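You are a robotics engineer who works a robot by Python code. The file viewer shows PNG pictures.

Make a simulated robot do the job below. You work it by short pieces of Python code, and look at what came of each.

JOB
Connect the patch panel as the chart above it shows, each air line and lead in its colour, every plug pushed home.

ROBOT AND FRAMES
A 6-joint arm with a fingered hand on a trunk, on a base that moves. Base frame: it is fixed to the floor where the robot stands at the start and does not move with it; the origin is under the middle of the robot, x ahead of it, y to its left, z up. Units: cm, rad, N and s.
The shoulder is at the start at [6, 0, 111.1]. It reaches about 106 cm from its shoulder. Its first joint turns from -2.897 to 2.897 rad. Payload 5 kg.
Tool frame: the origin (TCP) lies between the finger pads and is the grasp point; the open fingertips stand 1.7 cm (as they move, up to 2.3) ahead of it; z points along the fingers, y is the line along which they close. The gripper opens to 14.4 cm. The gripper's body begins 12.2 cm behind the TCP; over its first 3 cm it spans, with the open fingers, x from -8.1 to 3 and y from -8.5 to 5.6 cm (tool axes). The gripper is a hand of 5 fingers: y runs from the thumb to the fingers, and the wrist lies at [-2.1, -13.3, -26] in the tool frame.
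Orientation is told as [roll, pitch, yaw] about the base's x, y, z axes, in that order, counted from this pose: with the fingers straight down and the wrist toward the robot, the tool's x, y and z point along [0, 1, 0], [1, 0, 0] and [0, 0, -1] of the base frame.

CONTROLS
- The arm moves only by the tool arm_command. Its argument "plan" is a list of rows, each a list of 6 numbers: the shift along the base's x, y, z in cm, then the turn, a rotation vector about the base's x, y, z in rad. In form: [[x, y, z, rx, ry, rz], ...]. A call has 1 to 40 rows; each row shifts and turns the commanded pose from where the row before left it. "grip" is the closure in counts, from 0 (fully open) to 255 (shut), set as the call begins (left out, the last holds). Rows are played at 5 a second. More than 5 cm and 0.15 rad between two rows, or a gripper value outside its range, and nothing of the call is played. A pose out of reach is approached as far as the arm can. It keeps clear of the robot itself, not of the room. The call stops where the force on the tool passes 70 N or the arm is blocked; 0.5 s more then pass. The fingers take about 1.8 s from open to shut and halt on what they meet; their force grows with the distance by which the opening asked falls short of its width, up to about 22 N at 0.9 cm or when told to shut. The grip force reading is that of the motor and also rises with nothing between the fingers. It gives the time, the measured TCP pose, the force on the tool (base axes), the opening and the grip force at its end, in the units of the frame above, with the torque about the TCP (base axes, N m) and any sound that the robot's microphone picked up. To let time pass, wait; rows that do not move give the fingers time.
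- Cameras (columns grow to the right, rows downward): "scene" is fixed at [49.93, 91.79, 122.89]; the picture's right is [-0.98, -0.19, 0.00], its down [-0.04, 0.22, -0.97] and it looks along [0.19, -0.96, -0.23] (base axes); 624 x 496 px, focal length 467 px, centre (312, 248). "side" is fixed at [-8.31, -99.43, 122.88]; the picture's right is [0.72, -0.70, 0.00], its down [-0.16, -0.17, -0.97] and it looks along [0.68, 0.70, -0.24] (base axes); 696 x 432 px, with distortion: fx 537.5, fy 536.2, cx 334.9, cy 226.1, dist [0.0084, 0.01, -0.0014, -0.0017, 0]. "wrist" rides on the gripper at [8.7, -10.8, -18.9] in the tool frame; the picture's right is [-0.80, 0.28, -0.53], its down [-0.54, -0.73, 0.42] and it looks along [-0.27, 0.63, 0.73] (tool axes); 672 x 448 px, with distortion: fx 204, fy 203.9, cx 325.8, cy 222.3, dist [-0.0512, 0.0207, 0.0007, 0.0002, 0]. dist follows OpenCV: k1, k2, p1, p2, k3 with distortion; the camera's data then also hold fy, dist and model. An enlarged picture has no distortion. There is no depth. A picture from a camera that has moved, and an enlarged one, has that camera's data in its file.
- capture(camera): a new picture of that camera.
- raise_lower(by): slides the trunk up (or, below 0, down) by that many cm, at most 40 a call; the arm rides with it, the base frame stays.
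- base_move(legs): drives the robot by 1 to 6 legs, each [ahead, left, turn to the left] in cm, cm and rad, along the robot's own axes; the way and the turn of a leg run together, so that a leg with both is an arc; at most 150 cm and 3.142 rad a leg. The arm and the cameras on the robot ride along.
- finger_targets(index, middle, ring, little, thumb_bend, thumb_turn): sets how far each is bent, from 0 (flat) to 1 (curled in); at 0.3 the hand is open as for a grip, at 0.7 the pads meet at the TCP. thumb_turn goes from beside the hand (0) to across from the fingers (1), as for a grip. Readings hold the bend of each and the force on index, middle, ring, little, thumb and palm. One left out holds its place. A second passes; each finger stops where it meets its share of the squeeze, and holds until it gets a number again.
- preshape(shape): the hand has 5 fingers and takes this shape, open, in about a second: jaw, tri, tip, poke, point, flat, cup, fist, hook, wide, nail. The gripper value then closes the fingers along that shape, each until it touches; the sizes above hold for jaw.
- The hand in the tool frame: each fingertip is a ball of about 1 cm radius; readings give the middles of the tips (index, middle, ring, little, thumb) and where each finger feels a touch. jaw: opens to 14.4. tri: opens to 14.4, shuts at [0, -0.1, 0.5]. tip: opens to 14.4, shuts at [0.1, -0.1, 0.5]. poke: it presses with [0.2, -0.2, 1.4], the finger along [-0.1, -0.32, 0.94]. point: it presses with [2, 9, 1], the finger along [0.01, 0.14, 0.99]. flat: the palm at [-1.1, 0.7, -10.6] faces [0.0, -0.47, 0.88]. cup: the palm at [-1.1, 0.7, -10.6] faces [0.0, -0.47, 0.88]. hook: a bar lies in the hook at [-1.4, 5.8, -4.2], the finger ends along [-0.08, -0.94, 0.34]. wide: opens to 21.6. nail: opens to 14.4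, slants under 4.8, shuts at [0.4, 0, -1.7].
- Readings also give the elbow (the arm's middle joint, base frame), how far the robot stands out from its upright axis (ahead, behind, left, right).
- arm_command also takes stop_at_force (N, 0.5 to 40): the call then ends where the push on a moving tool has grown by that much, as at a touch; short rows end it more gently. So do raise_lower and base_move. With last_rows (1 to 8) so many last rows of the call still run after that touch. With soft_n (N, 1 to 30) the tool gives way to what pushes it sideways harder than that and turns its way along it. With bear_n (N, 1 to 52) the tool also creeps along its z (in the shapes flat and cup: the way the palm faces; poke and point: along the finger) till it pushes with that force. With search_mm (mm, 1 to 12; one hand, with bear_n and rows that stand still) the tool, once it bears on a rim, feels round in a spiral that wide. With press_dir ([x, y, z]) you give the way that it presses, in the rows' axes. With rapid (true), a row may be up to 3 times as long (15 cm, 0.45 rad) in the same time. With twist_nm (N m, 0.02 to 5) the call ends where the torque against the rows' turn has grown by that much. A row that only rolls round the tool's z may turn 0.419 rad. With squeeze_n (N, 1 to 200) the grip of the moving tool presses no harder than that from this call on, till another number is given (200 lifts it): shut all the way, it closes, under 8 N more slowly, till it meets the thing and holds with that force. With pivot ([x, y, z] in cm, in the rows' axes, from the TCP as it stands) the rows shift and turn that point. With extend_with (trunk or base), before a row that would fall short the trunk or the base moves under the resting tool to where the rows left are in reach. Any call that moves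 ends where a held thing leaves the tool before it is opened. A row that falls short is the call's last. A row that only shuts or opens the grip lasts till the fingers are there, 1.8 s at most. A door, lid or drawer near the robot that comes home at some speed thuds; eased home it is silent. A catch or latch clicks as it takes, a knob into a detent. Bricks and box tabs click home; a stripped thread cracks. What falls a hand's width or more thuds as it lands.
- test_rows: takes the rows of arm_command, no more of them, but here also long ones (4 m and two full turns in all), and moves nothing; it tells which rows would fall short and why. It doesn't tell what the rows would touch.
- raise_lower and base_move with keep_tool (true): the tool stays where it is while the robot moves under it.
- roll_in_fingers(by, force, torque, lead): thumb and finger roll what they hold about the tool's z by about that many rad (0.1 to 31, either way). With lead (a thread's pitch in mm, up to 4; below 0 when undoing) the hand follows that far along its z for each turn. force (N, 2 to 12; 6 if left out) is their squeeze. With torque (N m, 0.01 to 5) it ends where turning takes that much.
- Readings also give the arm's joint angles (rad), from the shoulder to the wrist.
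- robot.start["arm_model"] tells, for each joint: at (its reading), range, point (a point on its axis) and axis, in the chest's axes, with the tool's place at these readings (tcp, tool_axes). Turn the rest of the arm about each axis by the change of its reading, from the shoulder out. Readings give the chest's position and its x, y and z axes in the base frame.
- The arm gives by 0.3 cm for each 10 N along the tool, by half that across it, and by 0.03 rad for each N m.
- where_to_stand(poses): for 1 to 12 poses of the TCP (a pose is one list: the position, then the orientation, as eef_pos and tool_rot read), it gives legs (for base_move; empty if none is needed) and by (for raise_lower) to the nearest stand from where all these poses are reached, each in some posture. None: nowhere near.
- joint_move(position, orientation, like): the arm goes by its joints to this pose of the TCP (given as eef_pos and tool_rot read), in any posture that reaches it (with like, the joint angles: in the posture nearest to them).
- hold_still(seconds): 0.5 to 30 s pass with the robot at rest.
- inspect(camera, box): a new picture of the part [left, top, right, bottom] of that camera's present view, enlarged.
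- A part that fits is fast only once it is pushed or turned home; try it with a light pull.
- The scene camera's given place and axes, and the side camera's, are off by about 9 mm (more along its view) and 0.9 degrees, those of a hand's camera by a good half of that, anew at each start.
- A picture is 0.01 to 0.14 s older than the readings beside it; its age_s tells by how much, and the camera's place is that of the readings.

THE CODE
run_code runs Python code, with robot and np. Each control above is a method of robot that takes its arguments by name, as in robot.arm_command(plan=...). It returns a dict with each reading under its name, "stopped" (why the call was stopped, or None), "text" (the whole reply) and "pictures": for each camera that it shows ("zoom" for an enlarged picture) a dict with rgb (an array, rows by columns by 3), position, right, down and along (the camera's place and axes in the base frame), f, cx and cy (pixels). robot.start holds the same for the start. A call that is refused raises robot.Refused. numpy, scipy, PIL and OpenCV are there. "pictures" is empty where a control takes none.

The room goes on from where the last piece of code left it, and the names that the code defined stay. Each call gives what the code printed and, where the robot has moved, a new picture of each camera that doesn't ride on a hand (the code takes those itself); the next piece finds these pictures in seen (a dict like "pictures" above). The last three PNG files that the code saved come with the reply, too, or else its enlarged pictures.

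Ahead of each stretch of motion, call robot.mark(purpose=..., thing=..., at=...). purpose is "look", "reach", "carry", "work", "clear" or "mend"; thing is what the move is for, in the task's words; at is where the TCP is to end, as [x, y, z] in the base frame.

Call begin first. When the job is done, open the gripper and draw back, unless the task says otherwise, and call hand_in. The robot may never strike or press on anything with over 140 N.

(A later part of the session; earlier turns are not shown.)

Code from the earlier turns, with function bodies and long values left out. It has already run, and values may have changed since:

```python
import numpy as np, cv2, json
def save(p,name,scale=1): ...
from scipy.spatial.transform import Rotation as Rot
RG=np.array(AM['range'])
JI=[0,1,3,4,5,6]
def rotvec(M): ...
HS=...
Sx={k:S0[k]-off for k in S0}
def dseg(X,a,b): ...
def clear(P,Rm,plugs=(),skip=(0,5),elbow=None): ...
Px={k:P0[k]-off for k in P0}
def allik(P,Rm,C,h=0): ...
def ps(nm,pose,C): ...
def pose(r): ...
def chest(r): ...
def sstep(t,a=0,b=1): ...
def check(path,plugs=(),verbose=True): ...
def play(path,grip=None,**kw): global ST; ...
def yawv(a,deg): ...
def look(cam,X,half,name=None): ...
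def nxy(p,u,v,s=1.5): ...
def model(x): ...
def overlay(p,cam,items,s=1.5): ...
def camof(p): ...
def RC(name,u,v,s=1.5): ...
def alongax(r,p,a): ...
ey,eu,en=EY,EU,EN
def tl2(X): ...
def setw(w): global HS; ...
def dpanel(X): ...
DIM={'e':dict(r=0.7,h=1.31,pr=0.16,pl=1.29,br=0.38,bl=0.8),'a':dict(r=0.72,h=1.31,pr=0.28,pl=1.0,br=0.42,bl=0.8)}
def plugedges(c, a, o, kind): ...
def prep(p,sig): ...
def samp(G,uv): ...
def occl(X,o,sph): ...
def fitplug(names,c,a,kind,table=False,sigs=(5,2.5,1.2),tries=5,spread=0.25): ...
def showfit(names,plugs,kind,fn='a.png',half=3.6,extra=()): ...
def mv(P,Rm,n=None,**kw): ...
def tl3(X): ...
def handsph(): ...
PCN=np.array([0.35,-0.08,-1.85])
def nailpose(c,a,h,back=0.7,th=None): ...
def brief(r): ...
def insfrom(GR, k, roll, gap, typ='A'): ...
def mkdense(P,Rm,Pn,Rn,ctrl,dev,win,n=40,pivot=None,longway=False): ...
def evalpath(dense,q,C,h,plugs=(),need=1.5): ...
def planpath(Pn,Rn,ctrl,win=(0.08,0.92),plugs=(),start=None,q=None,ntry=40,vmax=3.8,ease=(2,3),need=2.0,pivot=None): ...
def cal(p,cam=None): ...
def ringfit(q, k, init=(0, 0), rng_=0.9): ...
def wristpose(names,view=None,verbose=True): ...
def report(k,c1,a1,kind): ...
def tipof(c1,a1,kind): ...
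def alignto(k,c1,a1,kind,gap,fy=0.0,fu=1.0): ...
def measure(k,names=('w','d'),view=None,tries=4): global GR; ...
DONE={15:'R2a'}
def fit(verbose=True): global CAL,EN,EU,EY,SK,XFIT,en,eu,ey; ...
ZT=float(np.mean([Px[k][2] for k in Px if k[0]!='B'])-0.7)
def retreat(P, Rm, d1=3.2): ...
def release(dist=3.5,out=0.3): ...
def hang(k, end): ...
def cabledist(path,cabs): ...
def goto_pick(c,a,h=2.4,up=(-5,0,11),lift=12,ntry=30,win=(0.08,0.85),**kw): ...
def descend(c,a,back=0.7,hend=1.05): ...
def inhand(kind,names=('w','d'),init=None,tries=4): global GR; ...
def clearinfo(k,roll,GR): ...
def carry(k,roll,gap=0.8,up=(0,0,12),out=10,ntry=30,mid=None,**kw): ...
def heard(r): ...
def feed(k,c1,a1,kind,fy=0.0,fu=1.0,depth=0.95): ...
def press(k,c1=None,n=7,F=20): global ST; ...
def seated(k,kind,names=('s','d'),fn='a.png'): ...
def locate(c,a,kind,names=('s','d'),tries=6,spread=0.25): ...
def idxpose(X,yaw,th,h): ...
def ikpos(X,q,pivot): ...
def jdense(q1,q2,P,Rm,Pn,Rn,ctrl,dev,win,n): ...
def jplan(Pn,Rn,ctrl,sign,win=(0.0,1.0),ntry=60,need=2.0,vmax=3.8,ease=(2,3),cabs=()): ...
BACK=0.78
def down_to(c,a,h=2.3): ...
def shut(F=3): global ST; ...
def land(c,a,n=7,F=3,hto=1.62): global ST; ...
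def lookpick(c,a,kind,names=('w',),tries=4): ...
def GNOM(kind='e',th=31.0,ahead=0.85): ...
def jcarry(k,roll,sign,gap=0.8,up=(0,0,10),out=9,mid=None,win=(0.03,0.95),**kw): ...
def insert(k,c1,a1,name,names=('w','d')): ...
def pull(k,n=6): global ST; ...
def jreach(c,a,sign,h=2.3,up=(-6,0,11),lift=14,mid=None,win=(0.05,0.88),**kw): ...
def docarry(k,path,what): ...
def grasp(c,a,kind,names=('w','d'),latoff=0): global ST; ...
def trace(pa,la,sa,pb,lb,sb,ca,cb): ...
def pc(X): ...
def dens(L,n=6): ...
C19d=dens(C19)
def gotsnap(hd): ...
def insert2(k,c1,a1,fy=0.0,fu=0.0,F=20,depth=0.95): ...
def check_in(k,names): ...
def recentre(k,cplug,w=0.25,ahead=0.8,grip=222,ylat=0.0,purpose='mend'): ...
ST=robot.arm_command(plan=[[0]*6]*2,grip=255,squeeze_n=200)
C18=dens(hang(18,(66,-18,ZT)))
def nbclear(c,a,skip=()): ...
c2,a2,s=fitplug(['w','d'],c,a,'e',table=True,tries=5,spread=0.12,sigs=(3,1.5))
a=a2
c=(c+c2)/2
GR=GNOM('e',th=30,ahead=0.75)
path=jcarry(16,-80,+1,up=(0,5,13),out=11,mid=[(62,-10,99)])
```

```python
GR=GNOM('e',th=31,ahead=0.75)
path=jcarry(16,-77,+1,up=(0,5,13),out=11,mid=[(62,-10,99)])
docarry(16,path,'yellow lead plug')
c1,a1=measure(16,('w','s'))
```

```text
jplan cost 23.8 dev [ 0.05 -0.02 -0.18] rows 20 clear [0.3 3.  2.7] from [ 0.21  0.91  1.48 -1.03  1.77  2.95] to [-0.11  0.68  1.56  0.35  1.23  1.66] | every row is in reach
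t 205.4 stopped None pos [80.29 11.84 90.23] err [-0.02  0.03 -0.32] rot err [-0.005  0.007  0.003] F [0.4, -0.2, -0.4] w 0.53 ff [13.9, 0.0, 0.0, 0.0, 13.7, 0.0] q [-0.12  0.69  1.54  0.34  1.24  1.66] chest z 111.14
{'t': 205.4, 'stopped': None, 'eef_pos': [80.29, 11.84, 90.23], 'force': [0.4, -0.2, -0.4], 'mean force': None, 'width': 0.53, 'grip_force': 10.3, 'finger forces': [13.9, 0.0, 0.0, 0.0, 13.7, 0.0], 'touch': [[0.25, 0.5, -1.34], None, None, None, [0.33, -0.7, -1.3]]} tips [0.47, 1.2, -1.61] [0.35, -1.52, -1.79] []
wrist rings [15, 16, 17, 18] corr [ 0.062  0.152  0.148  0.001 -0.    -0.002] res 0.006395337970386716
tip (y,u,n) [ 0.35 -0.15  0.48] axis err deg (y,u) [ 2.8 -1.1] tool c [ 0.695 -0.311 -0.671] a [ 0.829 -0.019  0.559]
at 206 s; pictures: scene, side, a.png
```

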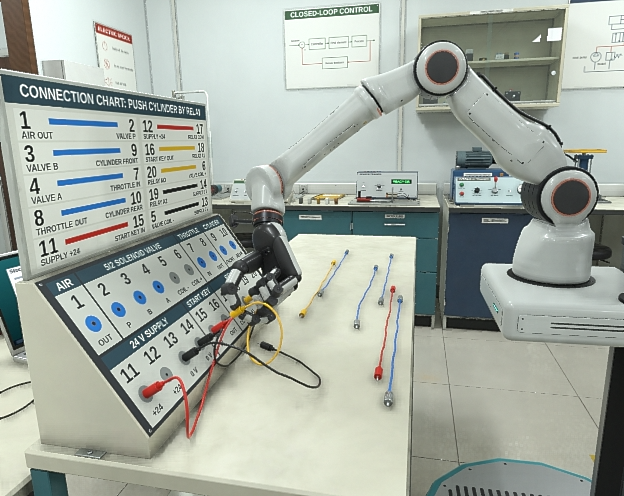

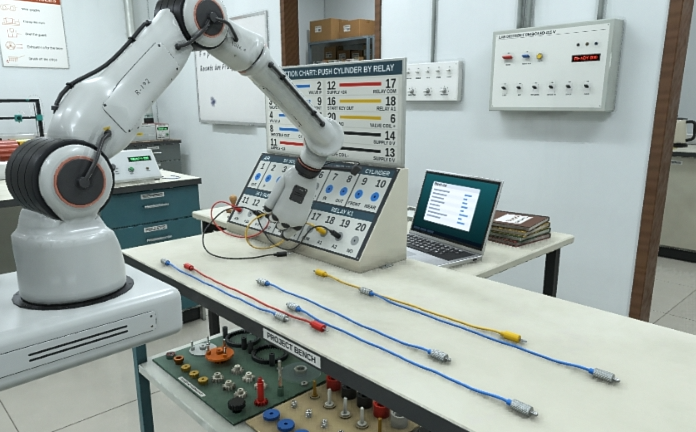

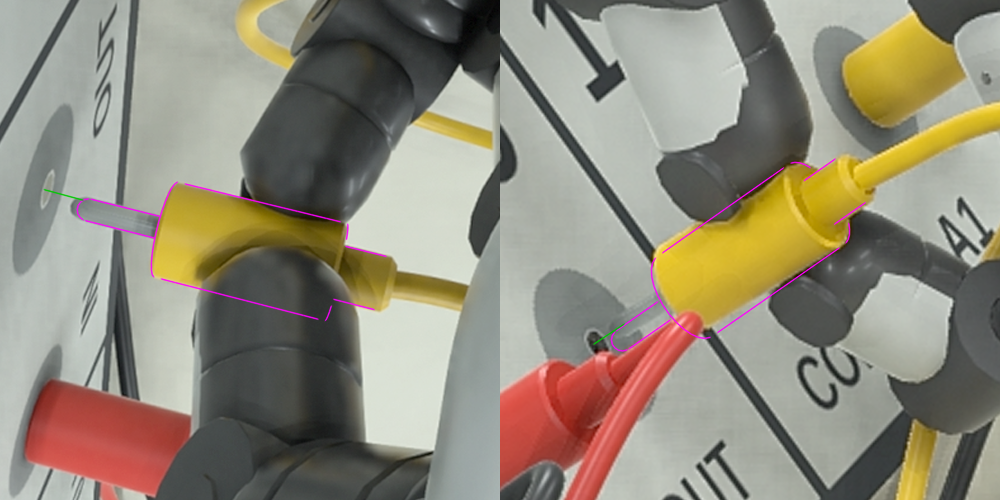

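```python
P,Rm=pose(ST)
c1b,a1b,s=fitplug(['w','s'],c1-EY*0.18+EU*0.11-EN*0.05,a1,'e',tries=4,spread=0.06,sigs=(2,1.2));report(16,c1b,a1b,'e');print(s)
showfit(['w','s'],[(c1b,a1b)],'e',extra=[[SK[16],SK[16]+EN*0.6]],half=2.6)
```

```text
tip (y,u,n) [0.16 0.02 0.46] axis err deg (y,u) [0.1 1.4] tool c [ 0.74  -0.35  -0.729] a [ 0.858 -0.051  0.51 ]
84.17358394746714
at 206 s; pictures: a.png
```

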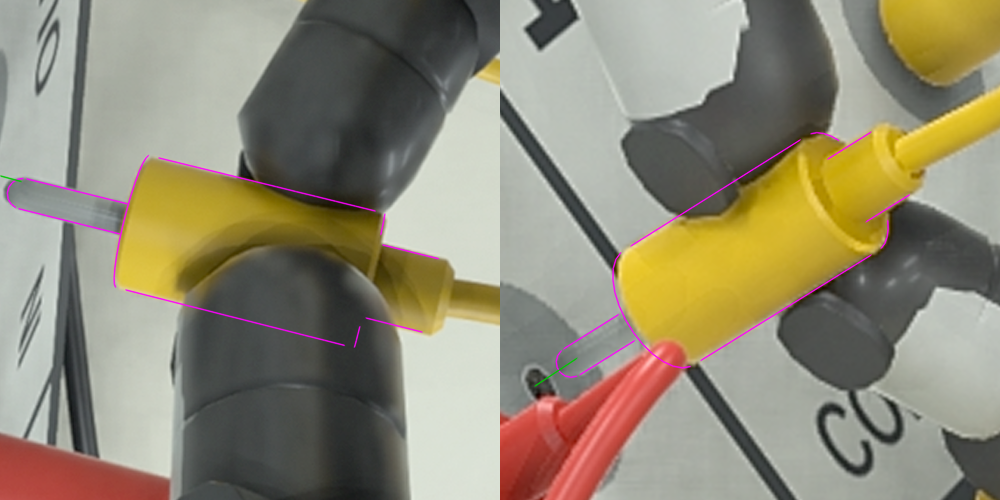

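```python
def feed2(k,c1,a1,kind,depth=0.9,bias=0.07,fu=0.0,fy=0.0):
    P,Rm=pose(ST);Pn,Rn=alignto(k,c1,a1,kind,0.22,fy,fu);an=Rn@Rm.T@a1;D=DIM[kind]
    w=Rn[:,2]-EN*(Rn[:,2]@EN);w/=np.linalg.norm(w)
    side=(an+EN*(-(an@EN)))*(D['h']+D['pl'])*0.8
    side=side-w*min(0,side@w)*0.6+w*bias
    path=[(P+(Pn-P)*0.6,Rot.from_rotvec(rotvec(Rn@Rm.T)*0.6).as_matrix()@Rm),(Pn,Rn),(Pn-EN*0.05,Rn)]
    for d in np.linspace(0.0,depth,6): path.append((Pn-EN*(0.22+d)+side*sstep(d,0.15,0.7),Rn))
    robot.mark(purpose='work',thing='plug into socket %d'%k,at=[float(x) for x in Pn-EN*1.6])
    play(path,stop_at_force=6);P2,R2=pose(ST);d=-(P2-Pn)@EN-0.22
    print('depth by arm %.2f'%d,'F',round(float(np.array(ST['force'])@EN),1),ST['moment'],ST['fingertips'][0],ST['fingertips'][4],heard(ST));return d
def measure2(k,names=('w','d')):
    global GR
    c1,a1=measure(k,names);P,Rm=pose(ST);rng=np.random.default_rng(1);best=None
    for i in range(6):
        c0=c1+(0 if i==0 else 1)*(EY*rng.normal(0,0.15)+EU*rng.normal(0,0.08)+EN*rng.normal(0,0.05))
        r=fitplug(list(names),c0,a1 if i%2==0 else -EN,GR['kind'],tries=1,sigs=(2,1.2))
        if best is None or r[2]>best[2]: best=r
    c1,a1,s=best;report(k,c1,a1,GR['kind']);print('score %.0f'%s)
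    showfit(list(names),[(c1,a1)],GR['kind'],extra=[[SK[k],SK[k]+EN*0.6]],half=3.6)
    GR=dict(c=Rm.T@(c1-P),a=Rm.T@a1,kind=GR['kind']);return c1,a1
d=feed2(16,c1b,a1b,'e')
if d>0.42:
    hd=press(16,n=8,F=20);print(ST['fingertips'][0],ST['fingertips'][4],ST['width'])
    if gotsnap(hd): pull(16)
c2,a2=check_in(16,('w','s'))
```

```text
t 208.1 stopped stopped in row 9: the force on the tool changed by as much as was asked; the commanded pose now lies on the row's line, as far along as the tool got pos [81.1  11.82 89.88] err [-0.31  0.1   0.42] rot err [ 0.003  0.004 -0.003] F [0.1, 0.8, -4.9] w 0.31 ff [23.1, 0.0, 0.1, 0.0, 17.2, 0.1] q [-0.11  0.72  1.51  0.33  1.24  1.67] chest z 111.13
depth by arm 0.40 F -2.9 [0.01, 0.13, -0.08] [0.62, 1.24, -1.48] [0.33, -1.55, -1.75] []
tip (y,u,n) [-0.16 -0.02 -0.59] axis err deg (y,u) [-1.4  2. ] tool c [ 1.016 -0.066 -0.798] a [ 0.872 -0.06   0.486]
at 208 s; pictures: scene, side, a.png
```

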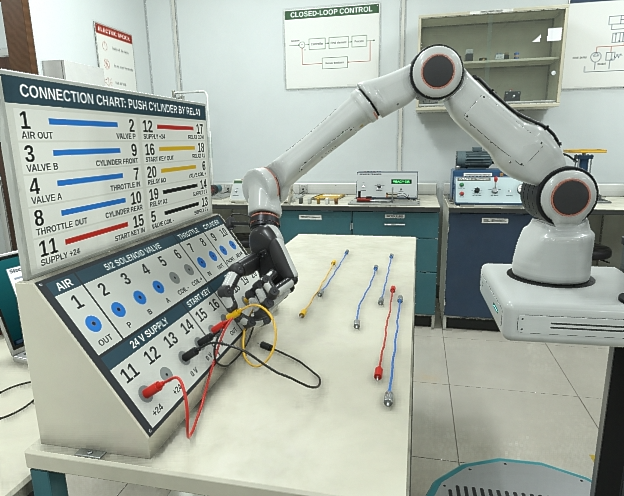

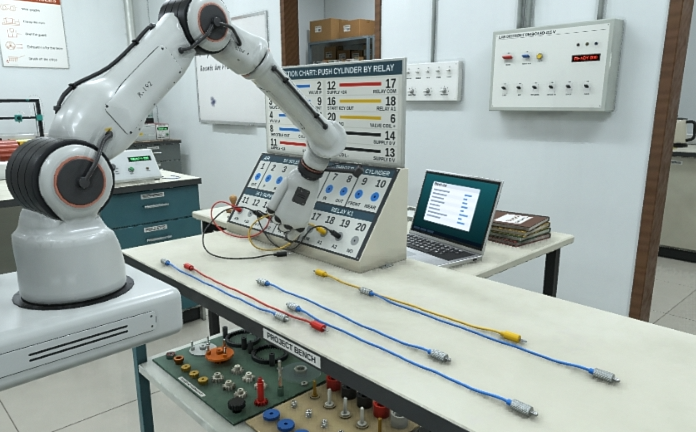

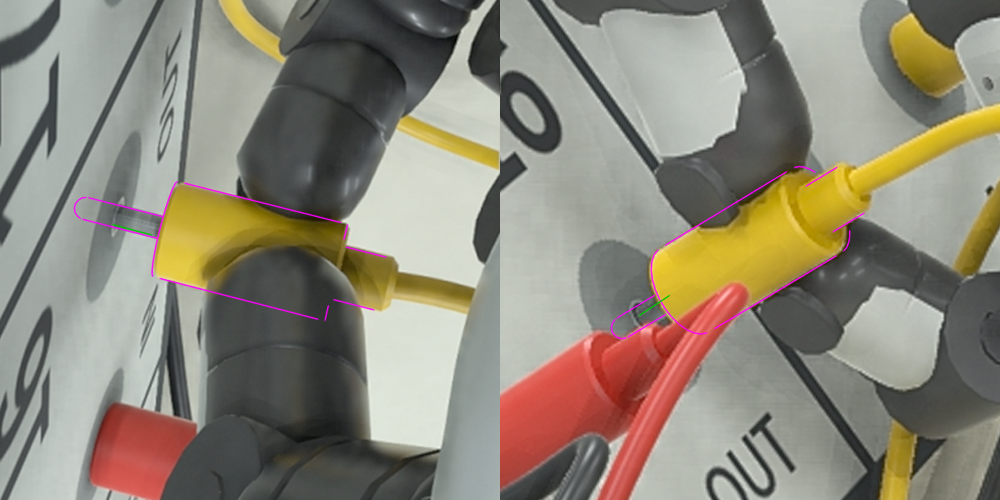

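```python
def fpan(): 
    F=np.array(ST['force']);return np.array([F@EY,F@EU,F@EN]).round(1)
def press2(k,sh=(0,0),n=6,F=20,**kw):
    global ST
    s=EY*sh[0]+EU*sh[1];P0b,_=pose(ST)
    ST=robot.arm_command(plan=[[float(x) for x in s/2]+[0,0,0]]*2+[[0,0,0,0,0,0]]*(n-2),bear_n=F,press_dir=[float(x) for x in -EN],**kw)
    d=pose(ST)[0]-P0b
    print('press: F(y,u,n)',fpan(),'moved',np.array([d@EY,d@EU,d@EN]).round(2),'ff',ST['finger forces'][0],ST['finger forces'][4],'w',ST['width'],ST['fingertips'][0],ST['fingertips'][4],'stopped',ST['stopped'],heard(ST));return heard(ST)
hd=press2(16,(0.08,-0.17),n=4,F=9)
```

```text
press: F(y,u,n) [ 1.  -2.6  8.6] moved [-0.05 -0.18 -0.31] ff 22.5 18.6 w 0.29 [0.61, 1.21, -1.49] [0.32, -1.38, -1.76] stopped None []
at 209 s; pictures: scene, side
```

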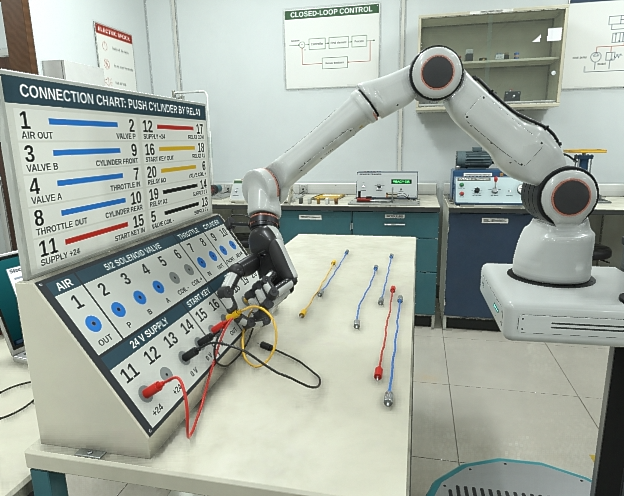

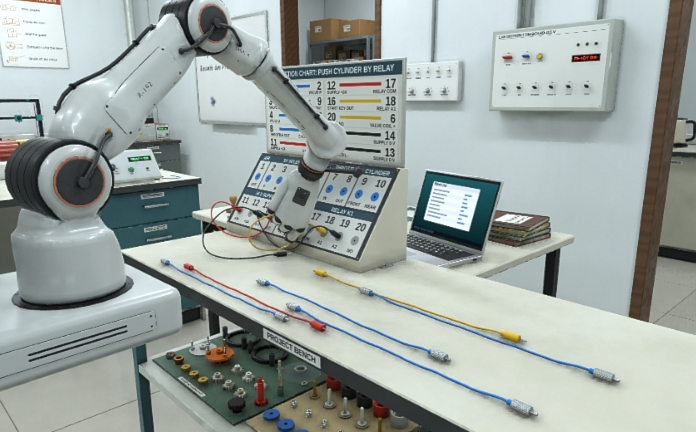

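```python
hd=press2(16,(0.06,-0.2),n=7,F=19)
if gotsnap(hd): pull(16)
c2,a2=check_in(16,('w','s'))
```

```text
press: F(y,u,n) [-0.4  0.4 17. ] moved [ 0.12  0.12 -0.18] ff 23.4 22.5 w 0.33 [0.61, 1.21, -1.49] [0.18, -1.35, -1.83] stopped None []
tip (y,u,n) [-0.3   0.03 -0.76] axis err deg (y,u) [-3.7  5.1] tool c [ 0.804 -0.004 -1.031] a [ 0.89  -0.102  0.443]
at 211 s; pictures: scene, side, a.png
```

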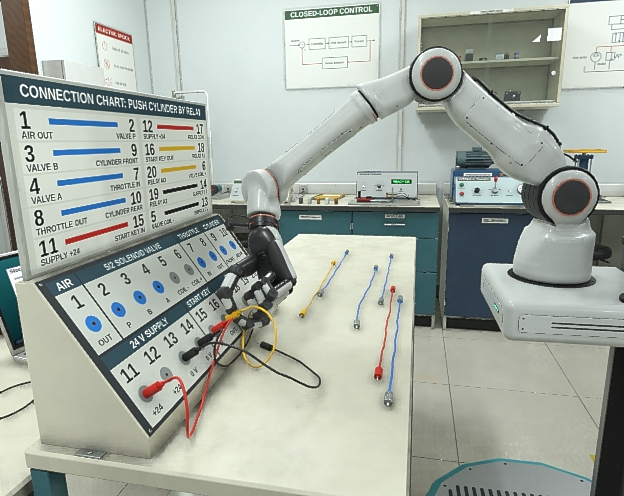

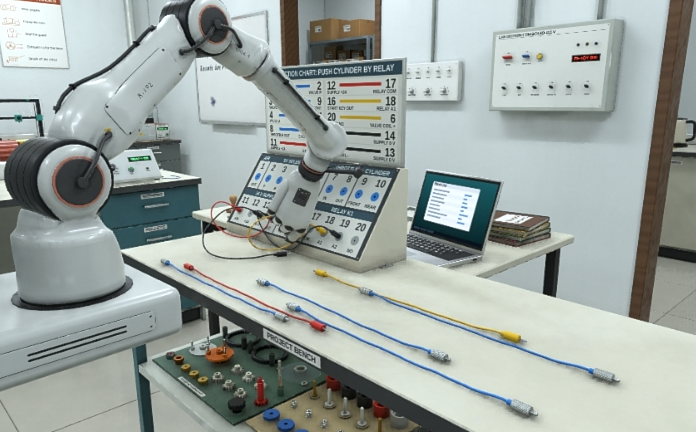

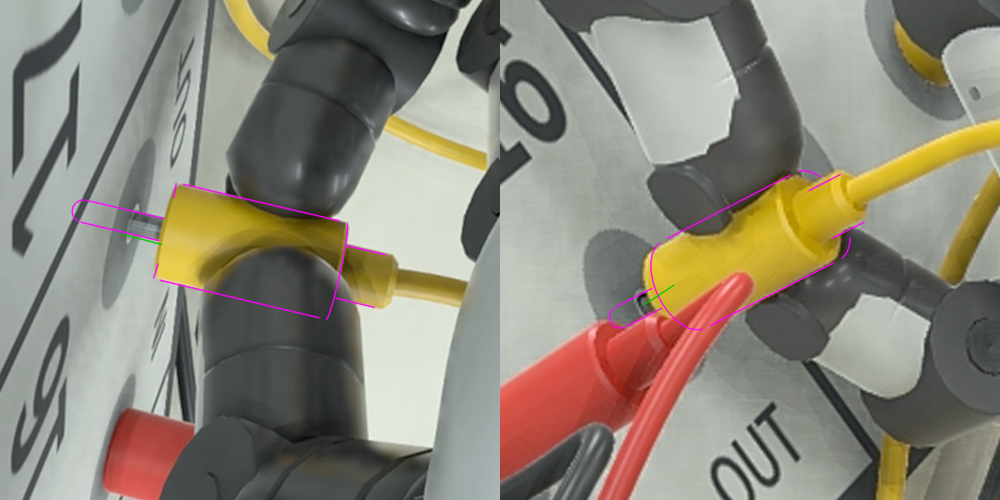

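```python
print(ST['moment'])
hd=press2(16,(0.0,0.0),n=6,F=25);print(ST['moment'],ST['touch'],ST['finger forces'])
if gotsnap(hd): pull(16)
c2,a2=check_in(16,('w','s'))
```

```text
[-0.18, 0.03, -0.26]
press: F(y,u,n) [-1.8  0.1 18.3] moved [-0.18 -0.02 -0.58] ff 23.4 22.6 w 0.43 [0.61, 1.21, -1.49] [0.02, -1.34, -1.76] stopped None []
[-0.22, 0.05, -0.49] [[0.61, 0.69, -0.87], None, None, None, [0.11, -0.68, -1.2]] [23.4, 0.0, 0.1, 0.1, 22.6, 0.0]
tip (y,u,n) [-0.35  0.02 -1.22] axis err deg (y,u) [-2.9  4.1] tool c [ 0.663 -0.075 -1.032] a [ 0.879 -0.092  0.467]
at 212 s; pictures: scene, side, a.png
```

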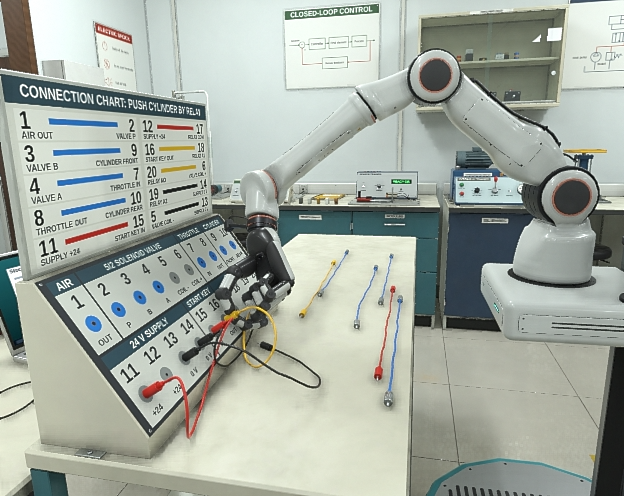

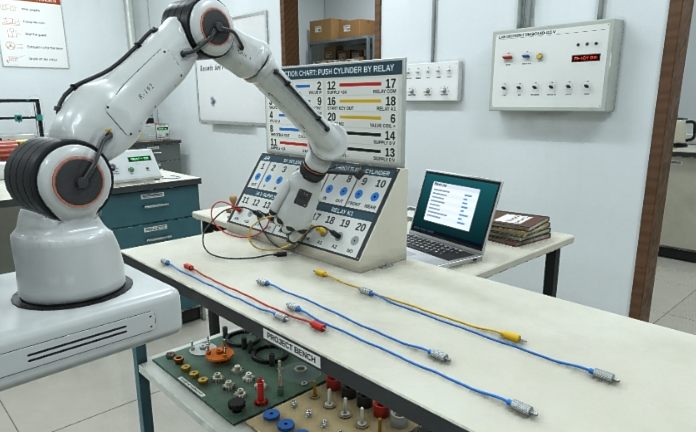

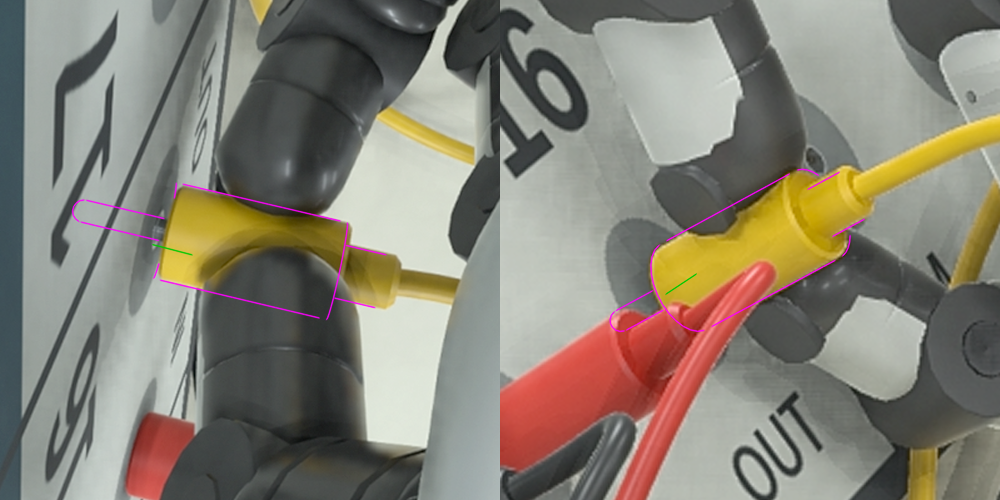

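```python
hd=press2(16,(0.0,0.0),n=4,F=23);print(ST['moment'])
if gotsnap(hd): pull(16)
c2,a2=check_in(16,('w','s'))
```

```text
press: F(y,u,n) [-0.8 -0.2 21.5] moved [-0.05 -0.03 -0.07] ff 23.1 22.9 w 0.43 [0.65, 1.16, -1.41] [-0.08, -1.4, -1.79] stopped None ['heard: snap']
[-0.3, 0.03, -0.59]
pull: F -6.8 moved 0.14 []
tip (y,u,n) [-0.12 -0.05 -1.36] axis err deg (y,u) [-1.2  2.1] tool c [ 0.777 -0.166 -0.859] a [ 0.867 -0.059  0.495]
at 215 s; pictures: scene, side, a.png
```

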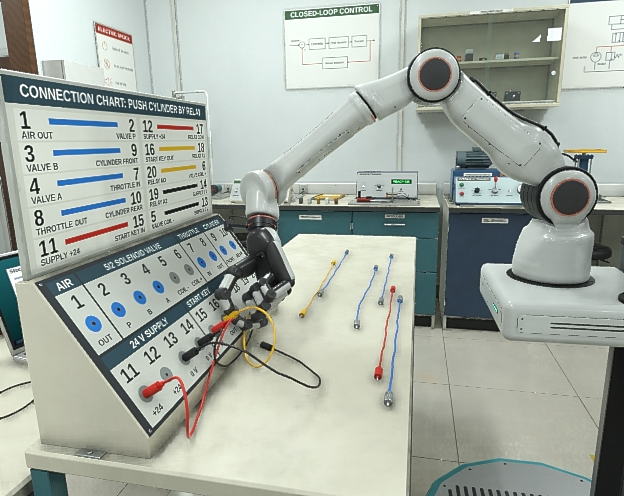

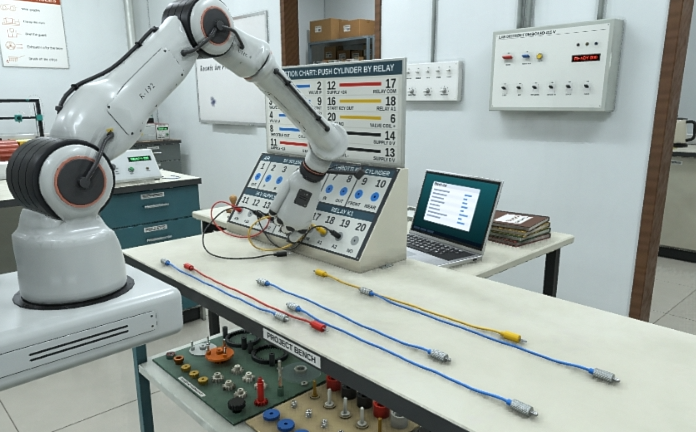

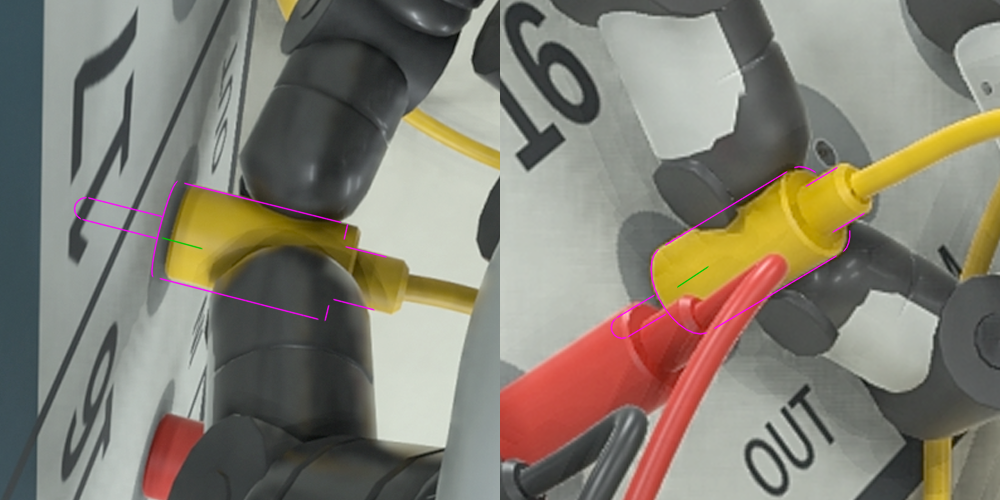

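```python
release();DONE[16]='Y1b';seated(16,'e',('w','s'),fn='q.png')
def cl2(k,roll,G,filled,stub=6.0,depth=-1.6):
    setw(1.2);Pi,Ri=insfrom(G,k,roll,depth);X=Pi+HS[:,:3]@Ri.T;dp=dpanel(X)-HS[:,3];dt=X[:,2]-ZT-HS[:,3];out={}
    for j in filled:
        if j==k: continue
        d1=dseg(X,Sx[j],Sx[j]+en*2.6)-0.72-HS[:,3];d2=dseg(X,Sx[j]+en*2.6,Sx[j]+en*stub)-0.25-HS[:,3]
        if min(d1.min(),d2.min())<1.5: out[j]=(round(float(d1.min()),1),round(float(d2.min()),1),int(d2.argmin()))
    print(k,roll,'cam %.1f/%.1f table %.1f'%(dp[27],dp[28],dt.min()),out,'  '.join(str(s[JI].round(2)) for s in allik(Pi,Ri,chest(ST)[0]) if s[5]>0))
G=GNOM('e',th=31,ahead=0.78)
base=list(DONE)
for r in (75,-75,-90,-105): cl2(17,r,G,base+[20,12,10,8])
for r in (-75,-90,-105,-60): cl2(12,r,G,base)
for r in (75,65,-75,-60): cl2(20,r,G,base)
```

```text
t 218.4 stopped None pos [79.14  9.29 91.65] err [-0.   -0.07 -0.11] rot err [ 0.009 -0.005  0.006] F [-1.1, -0.6, 0.1] w 2.45 ff [0.1, 0.1, 0.0, 0.0, 0.1, 0.0] q [-0.07  0.63  1.61  0.33  1.25  1.62] chest z 111.06
17 75 cam 1.3/5.4 table 2.3 {15: (2.0, -0.1, 9)} [-0.71  1.18  1.27 -2.28  2.16  1.32]
17 -75 cam 1.3/5.4 table 3.2 {19: (2.1, 0.5, 22), 10: (1.8, 0.7, 28)} [-0.03  0.74  1.48  0.26  1.3   1.59]
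17 -90 cam 1.3/5.4 table 2.3 {19: (1.9, -1.0, 22)} [0.04 0.74 1.6  0.56 1.26 1.45]
17 -105 cam 2.2/5.4 table 1.7 {19: (2.0, -0.1, 9)} [0.09 0.76 1.71 0.86 1.28 1.26]
12 -75 cam 1.3/5.4 table 3.3 {14: (2.1, 0.5, 22)} [-0.44  0.95  1.1   0.3   1.21  2.06]
12 -90 cam 1.3/5.4 table 2.3 {14: (1.9, -1.0, 22)} [-0.41  0.88  1.33  0.73  1.    1.88]
12 -105 cam 1.3/5.4 table 1.7 {14: (2.0, -0.1, 9)} [-0.39  0.86  1.51  1.2   0.94  1.58]
12 -60 cam 1.3/5.4 table 4.2 {14: (1.4, -0.8, 4)} [-0.49  1.09  0.78 -0.08  1.54  2.07]
20 75 cam 1.4/5.4 table 2.3 {18: (2.0, -0.1, 9)} [-0.48  1.    1.68 -2.35  1.98  1.66]
20 65 cam 1.3/5.4 table 3.6 {15: (0.9, 1.2, 27), 19: (1.6, 1.0, 8), 18: (1.2, -0.9, 9), 16: (-0.4, -0.2, 27)} [-0.47  0.96  1.63 -2.16  1.89  1.68]
20 -75 cam 12.0/11.6 table 3.2 {} [0.24 0.77 1.43 0.1  1.47 1.35]
20 -60 cam 7.4/8.4 table 4.2 {} [ 0.15  0.76  1.36 -0.13  1.48  1.42]
at 218 s; pictures: scene, side, q.png
```

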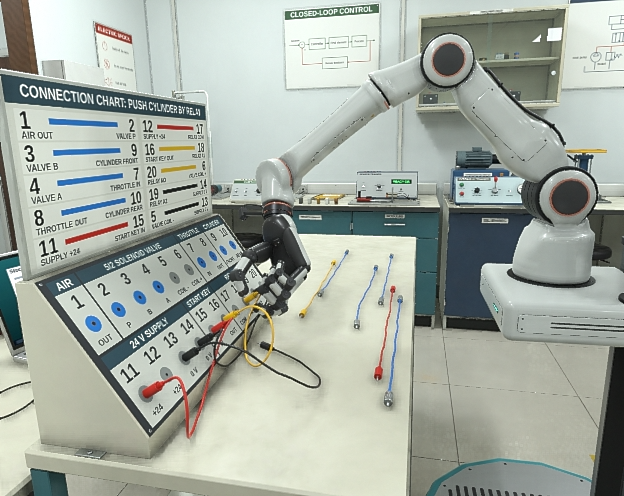

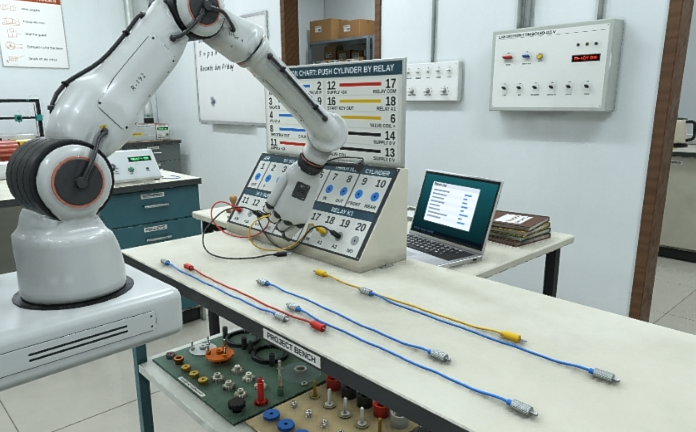

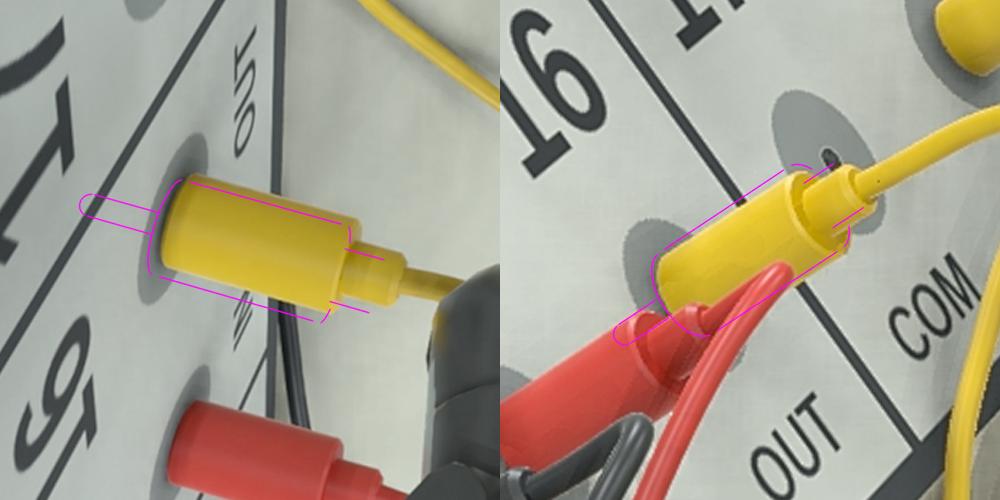

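```python
c,a=locate(Px['Y2a'],np.array([0,1.,0]),'e',('s','d'))
setw(2.3);Pn,Rn=nailpose(c,a,1.3,BACK);X=Pn+HS[:,:3]@Rn.T;print((dpanel(X)-HS[:,3]).round(1));print(X[:5].round(1))
nbclear(c,a,('Y2a',))
ps('pick',(Pn,Rn),chest(ST)[0])
p=look('side',np.array([78,-13,84]),9);save(p,'b.png',1.3)
```

```text
plug [ 72.394 -10.608  82.695] [0.009 1.    0.   ] yaw 89.5 score 96
[ 4.5  1.8  0.2  2.3  4.5  8.7 11.4 12.3 11.1 12.1  2.   5.5  2.8  6.2  4.5  5.3  7.8  5.9  6.8  4.6  3.9  9.   8.5 11.6 15.1 18.5 21.8 24.3 21.4]
[[ 74.6 -11.3  83.2]
 [ 77.  -11.5  83.7]
 [ 78.9 -12.9  86.2]
 [ 78.1 -14.2  88.8]
 [ 77.1 -15.7  91.8]]
B4a 2.95 16
pick               [ 0.32  0.58  2.14  1.6   0.75 -1.97]   [ 0.32  0.59  2.14 -1.15 -0.75  1.56]
at 218 s; pictures: a.png, b.png
```

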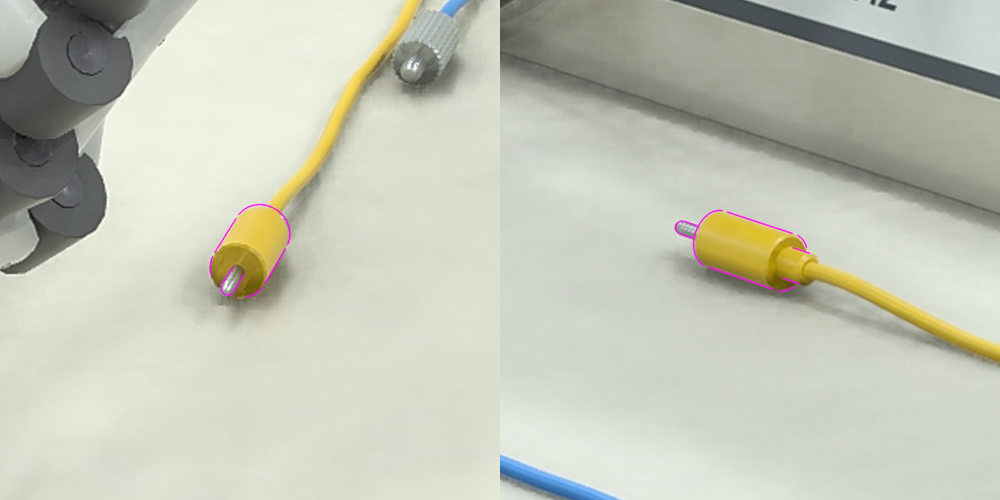

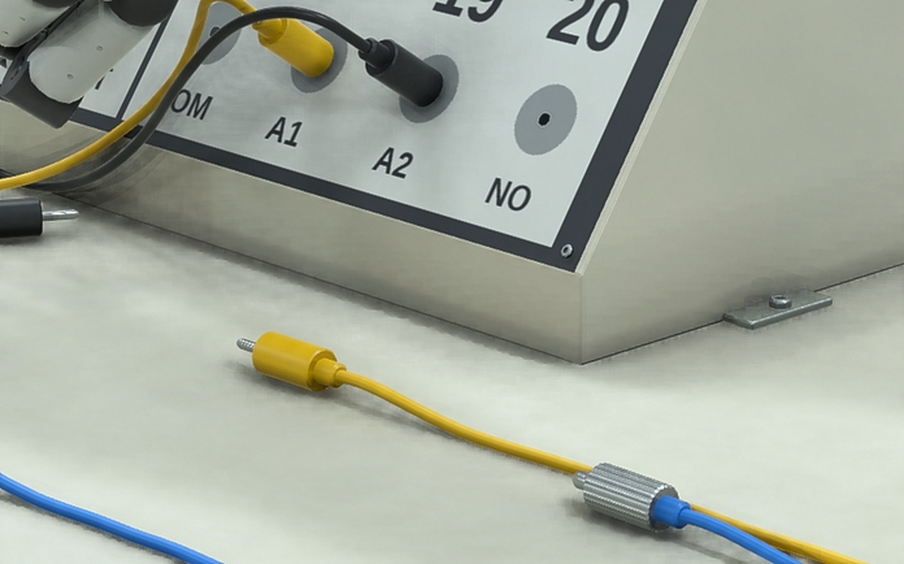

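```python
OS={'s':cal(robot.start['pictures']['scene'],'scene')['position'],'d':cal(robot.start['pictures']['side'],'side')['position']}
def vis(k,roll,G,filled):
    setw(1.2);Pi,Ri=insfrom(G,k,roll,0.6);X=Pi+HS[:,:3]@Ri.T;R_=HS[:,3]
    segs=[(0,1),(1,2),(2,3),(3,4),(5,6),(6,7),(7,8),(10,11),(12,13),(15,16),(15,17),(10,20),(12,19)]
    Xs=[X]+[np.linspace(X[i],X[j],4) for i,j in segs];Rs=[R_]+[np.linspace(R_[i],R_[j],4) for i,j in segs]
    for j in filled: Xs.append(np.linspace(Sx[j],Sx[j]+en*3,4));Rs.append(np.full(4,0.7))
    Xs=np.vstack(Xs);Rs=np.concatenate(Rs);out={}
    for n,o in OS.items():
        out[n]=[round(float((dseg(Xs,SK[k]+EN*t,o)-Rs).min()),1) for t in (0.0,0.7,1.9,3.0)]
    return out
for r in (-30,-45,-60,-75,-90,-105): cl2(20,r,G,list(DONE));print('    ',vis(20,r,G,list(DONE)))
```

```text
20 -30 cam -0.5/5.4 table 5.8 {} [-0.04  0.76  1.3  -0.62  1.53  1.52]
     {'s': [-0.2, -0.2, 0.7, 0.5], 'd': [-1.0, -1.0, -0.7, -0.4]}
20 -45 cam 1.8/5.8 table 4.9 {} [ 0.06  0.76  1.32 -0.38  1.5   1.48]
     {'s': [-0.2, -0.2, 0.7, 0.8], 'd': [-0.3, -0.1, -0.7, -0.8]}
20 -60 cam 7.4/8.4 table 4.2 {} [ 0.15  0.76  1.36 -0.13  1.48  1.42]
     {'s': [-0.2, -0.2, 0.7, 1.0], 'd': [-0.2, -0.2, -0.9, -0.8]}
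20 -75 cam 12.0/11.6 table 3.2 {} [0.24 0.77 1.43 0.1  1.47 1.35]
     {'s': [-0.2, -0.2, 0.7, 1.1], 'd': [-0.5, -0.9, -1.0, -0.4]}
20 -90 cam 15.5/14.2 table 2.3 {} [0.32 0.79 1.5  0.34 1.48 1.25]
     {'s': [-0.2, -0.2, 0.7, 1.1], 'd': [0.1, 0.3, 0.6, 0.1]}
20 -105 cam 17.5/15.7 table 1.7 {} [0.38 0.83 1.58 0.56 1.52 1.15]
     {'s': [-0.2, -0.2, 0.7, 1.1], 'd': [-1.8, -1.4, -0.6, 0.1]}
at 218 s; pictures: none, as the robot has not moved
```

```python
p=robot.inspect(camera='wrist',box=[200,90,500,290])['pictures']['zoom'];save(p,'a.png',1.3)
p=look('scene',SK[16]+EN*6-EU*3,10);save(p,'b.png',1.4)
p=look('side',SK[16]+EN*6-EU*3,10);save(p,'c.png',1.3)
```

```text
at 218 s; pictures: a.png, b.png, c.png
```

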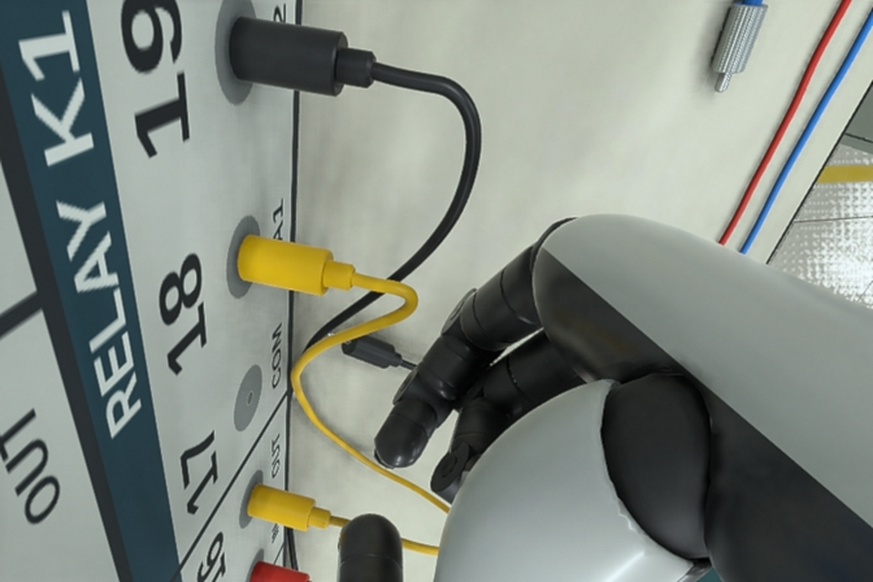

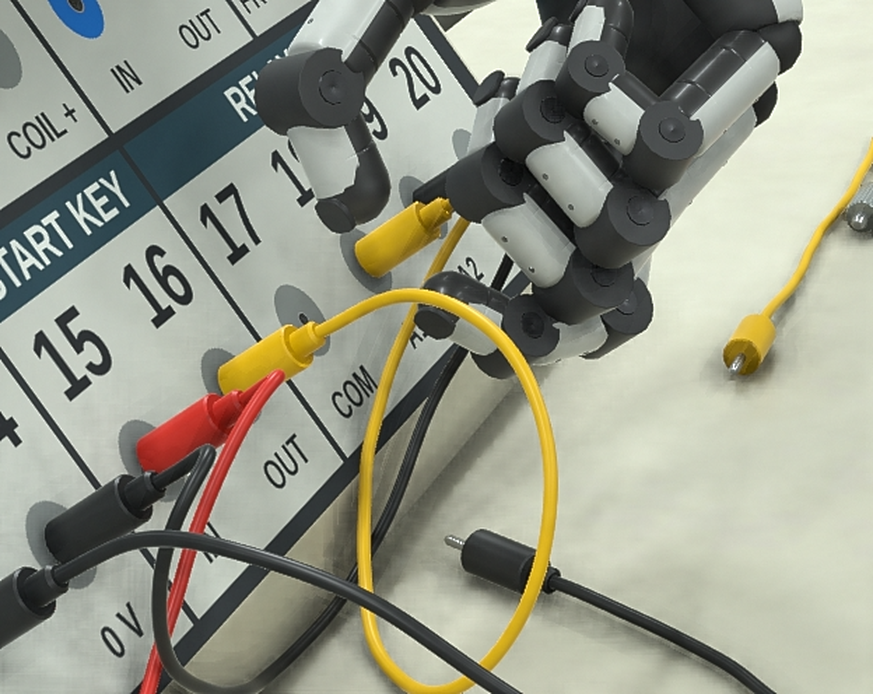

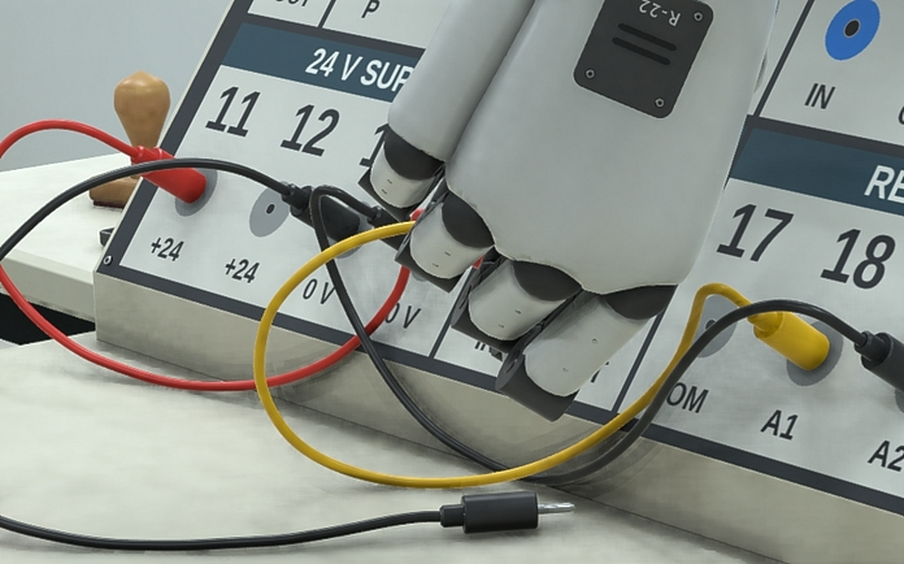

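```python
co=c+np.array([-0.22,0,0])
path=jreach(co,a,-1,up=(-10,-2,8),lift=12,h=2.5)
print(cabledist(path,[C19d]))
for P_,R_ in path[::3]: print((P_+R_@PCN).round(1),R_[:,2].round(2),np.round(clear(P_,R_,list(DONE)),1))
```

```text
jplan cost 30.9 dev [-0.15 -0.16  0.04] rows 24 clear [1.6 1.1 2.4] from [-0.07  0.63  1.61  0.33  1.25  1.62] to [ 0.32  0.55  2.15 -1.19 -0.75  1.6 ] | every row is in reach
[2.6 3.4 3.5 3.4 3.4 3.2 3.  2.8 2.7 2.7 2.5 2.5 2.6 2.9 3.2 3.4 3.3 3.1 3.  3.1 3.6 4.2 5.  5.6]
[77.7  7.3 93.3] [ 0.34  0.83 -0.45] [6.2 6.  3.3]
[74.6  5.2 95.6] [ 0.31  0.78 -0.55] [8.7 9.  5.5]
[73.3  3.  96.4] [ 0.28  0.71 -0.65] [10.   9.5  4.9]
[72.6  0.7 96.5] [ 0.26  0.64 -0.73] [10.8  9.4  4.9]
[72.2 -1.9 96.1] [ 0.24  0.57 -0.79] [11.4  8.8  3.7]
[72.1 -4.8 94.8] [ 0.21  0.52 -0.83] [11.2  7.7  3.1]
[72.2 -8.3 92.3] [ 0.15  0.5  -0.85] [9.3 5.9 3. ]
[ 72.2 -11.   87.5] [ 0.04  0.52 -0.85] [4.5 3.  4.6]
at 218 s; pictures: scene, side
```

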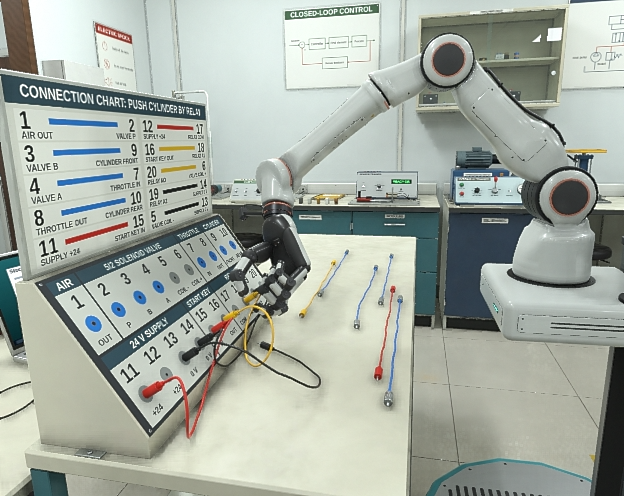

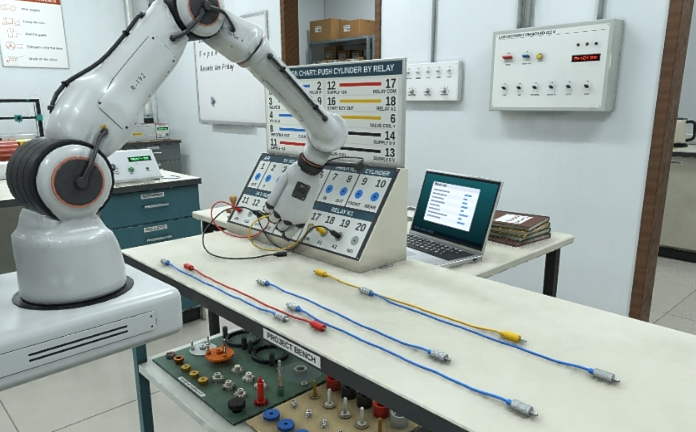

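```python
path=jreach(co,a,-1,up=(-13,-2,10),lift=12,h=2.5)
print(cabledist(path,[C19d]).min())
robot.mark(purpose='reach',thing='plug of the second yellow lead',at=[float(x) for x in path[-1][0]])
play(path,grip=219)
c_w,a_w=lookpick(c,a,'e')
p=look('side',np.array([76,-12,85]),6);save(p,'b.png',1.3)
p=look('scene',np.array([76,-12,85]),6);save(p,'c.png',1.3)
```

```text
jplan cost 31.0 dev [-0.15 -0.16  0.04] rows 24 clear [1.6 1.1 2.4] from [-0.07  0.63  1.61  0.33  1.25  1.62] to [ 0.32  0.55  2.15 -1.19 -0.75  1.6 ] | every row is in reach
2.7
t 223.7 stopped None pos [ 72.07 -10.72  82.95] err [-0.18 -0.01  0.21] rot err [ 0.005 -0.003  0.002] F [0.3, 0.9, 0.4] w 1.98 ff [0.1, 0.2, 0.0, 0.0, 0.0, 0.1] q [ 0.32  0.55  2.16 -1.18 -0.76  1.6 ] chest z 111.05
plug [ 72.4   -10.74   82.695] [-0.004  1.     0.   ] score 41 pinch rel (along,lat,h) [-0.67 -0.42  2.71] yaw off -0.6
at 224 s; pictures: scene, side, p.png, b.png, c.png
```

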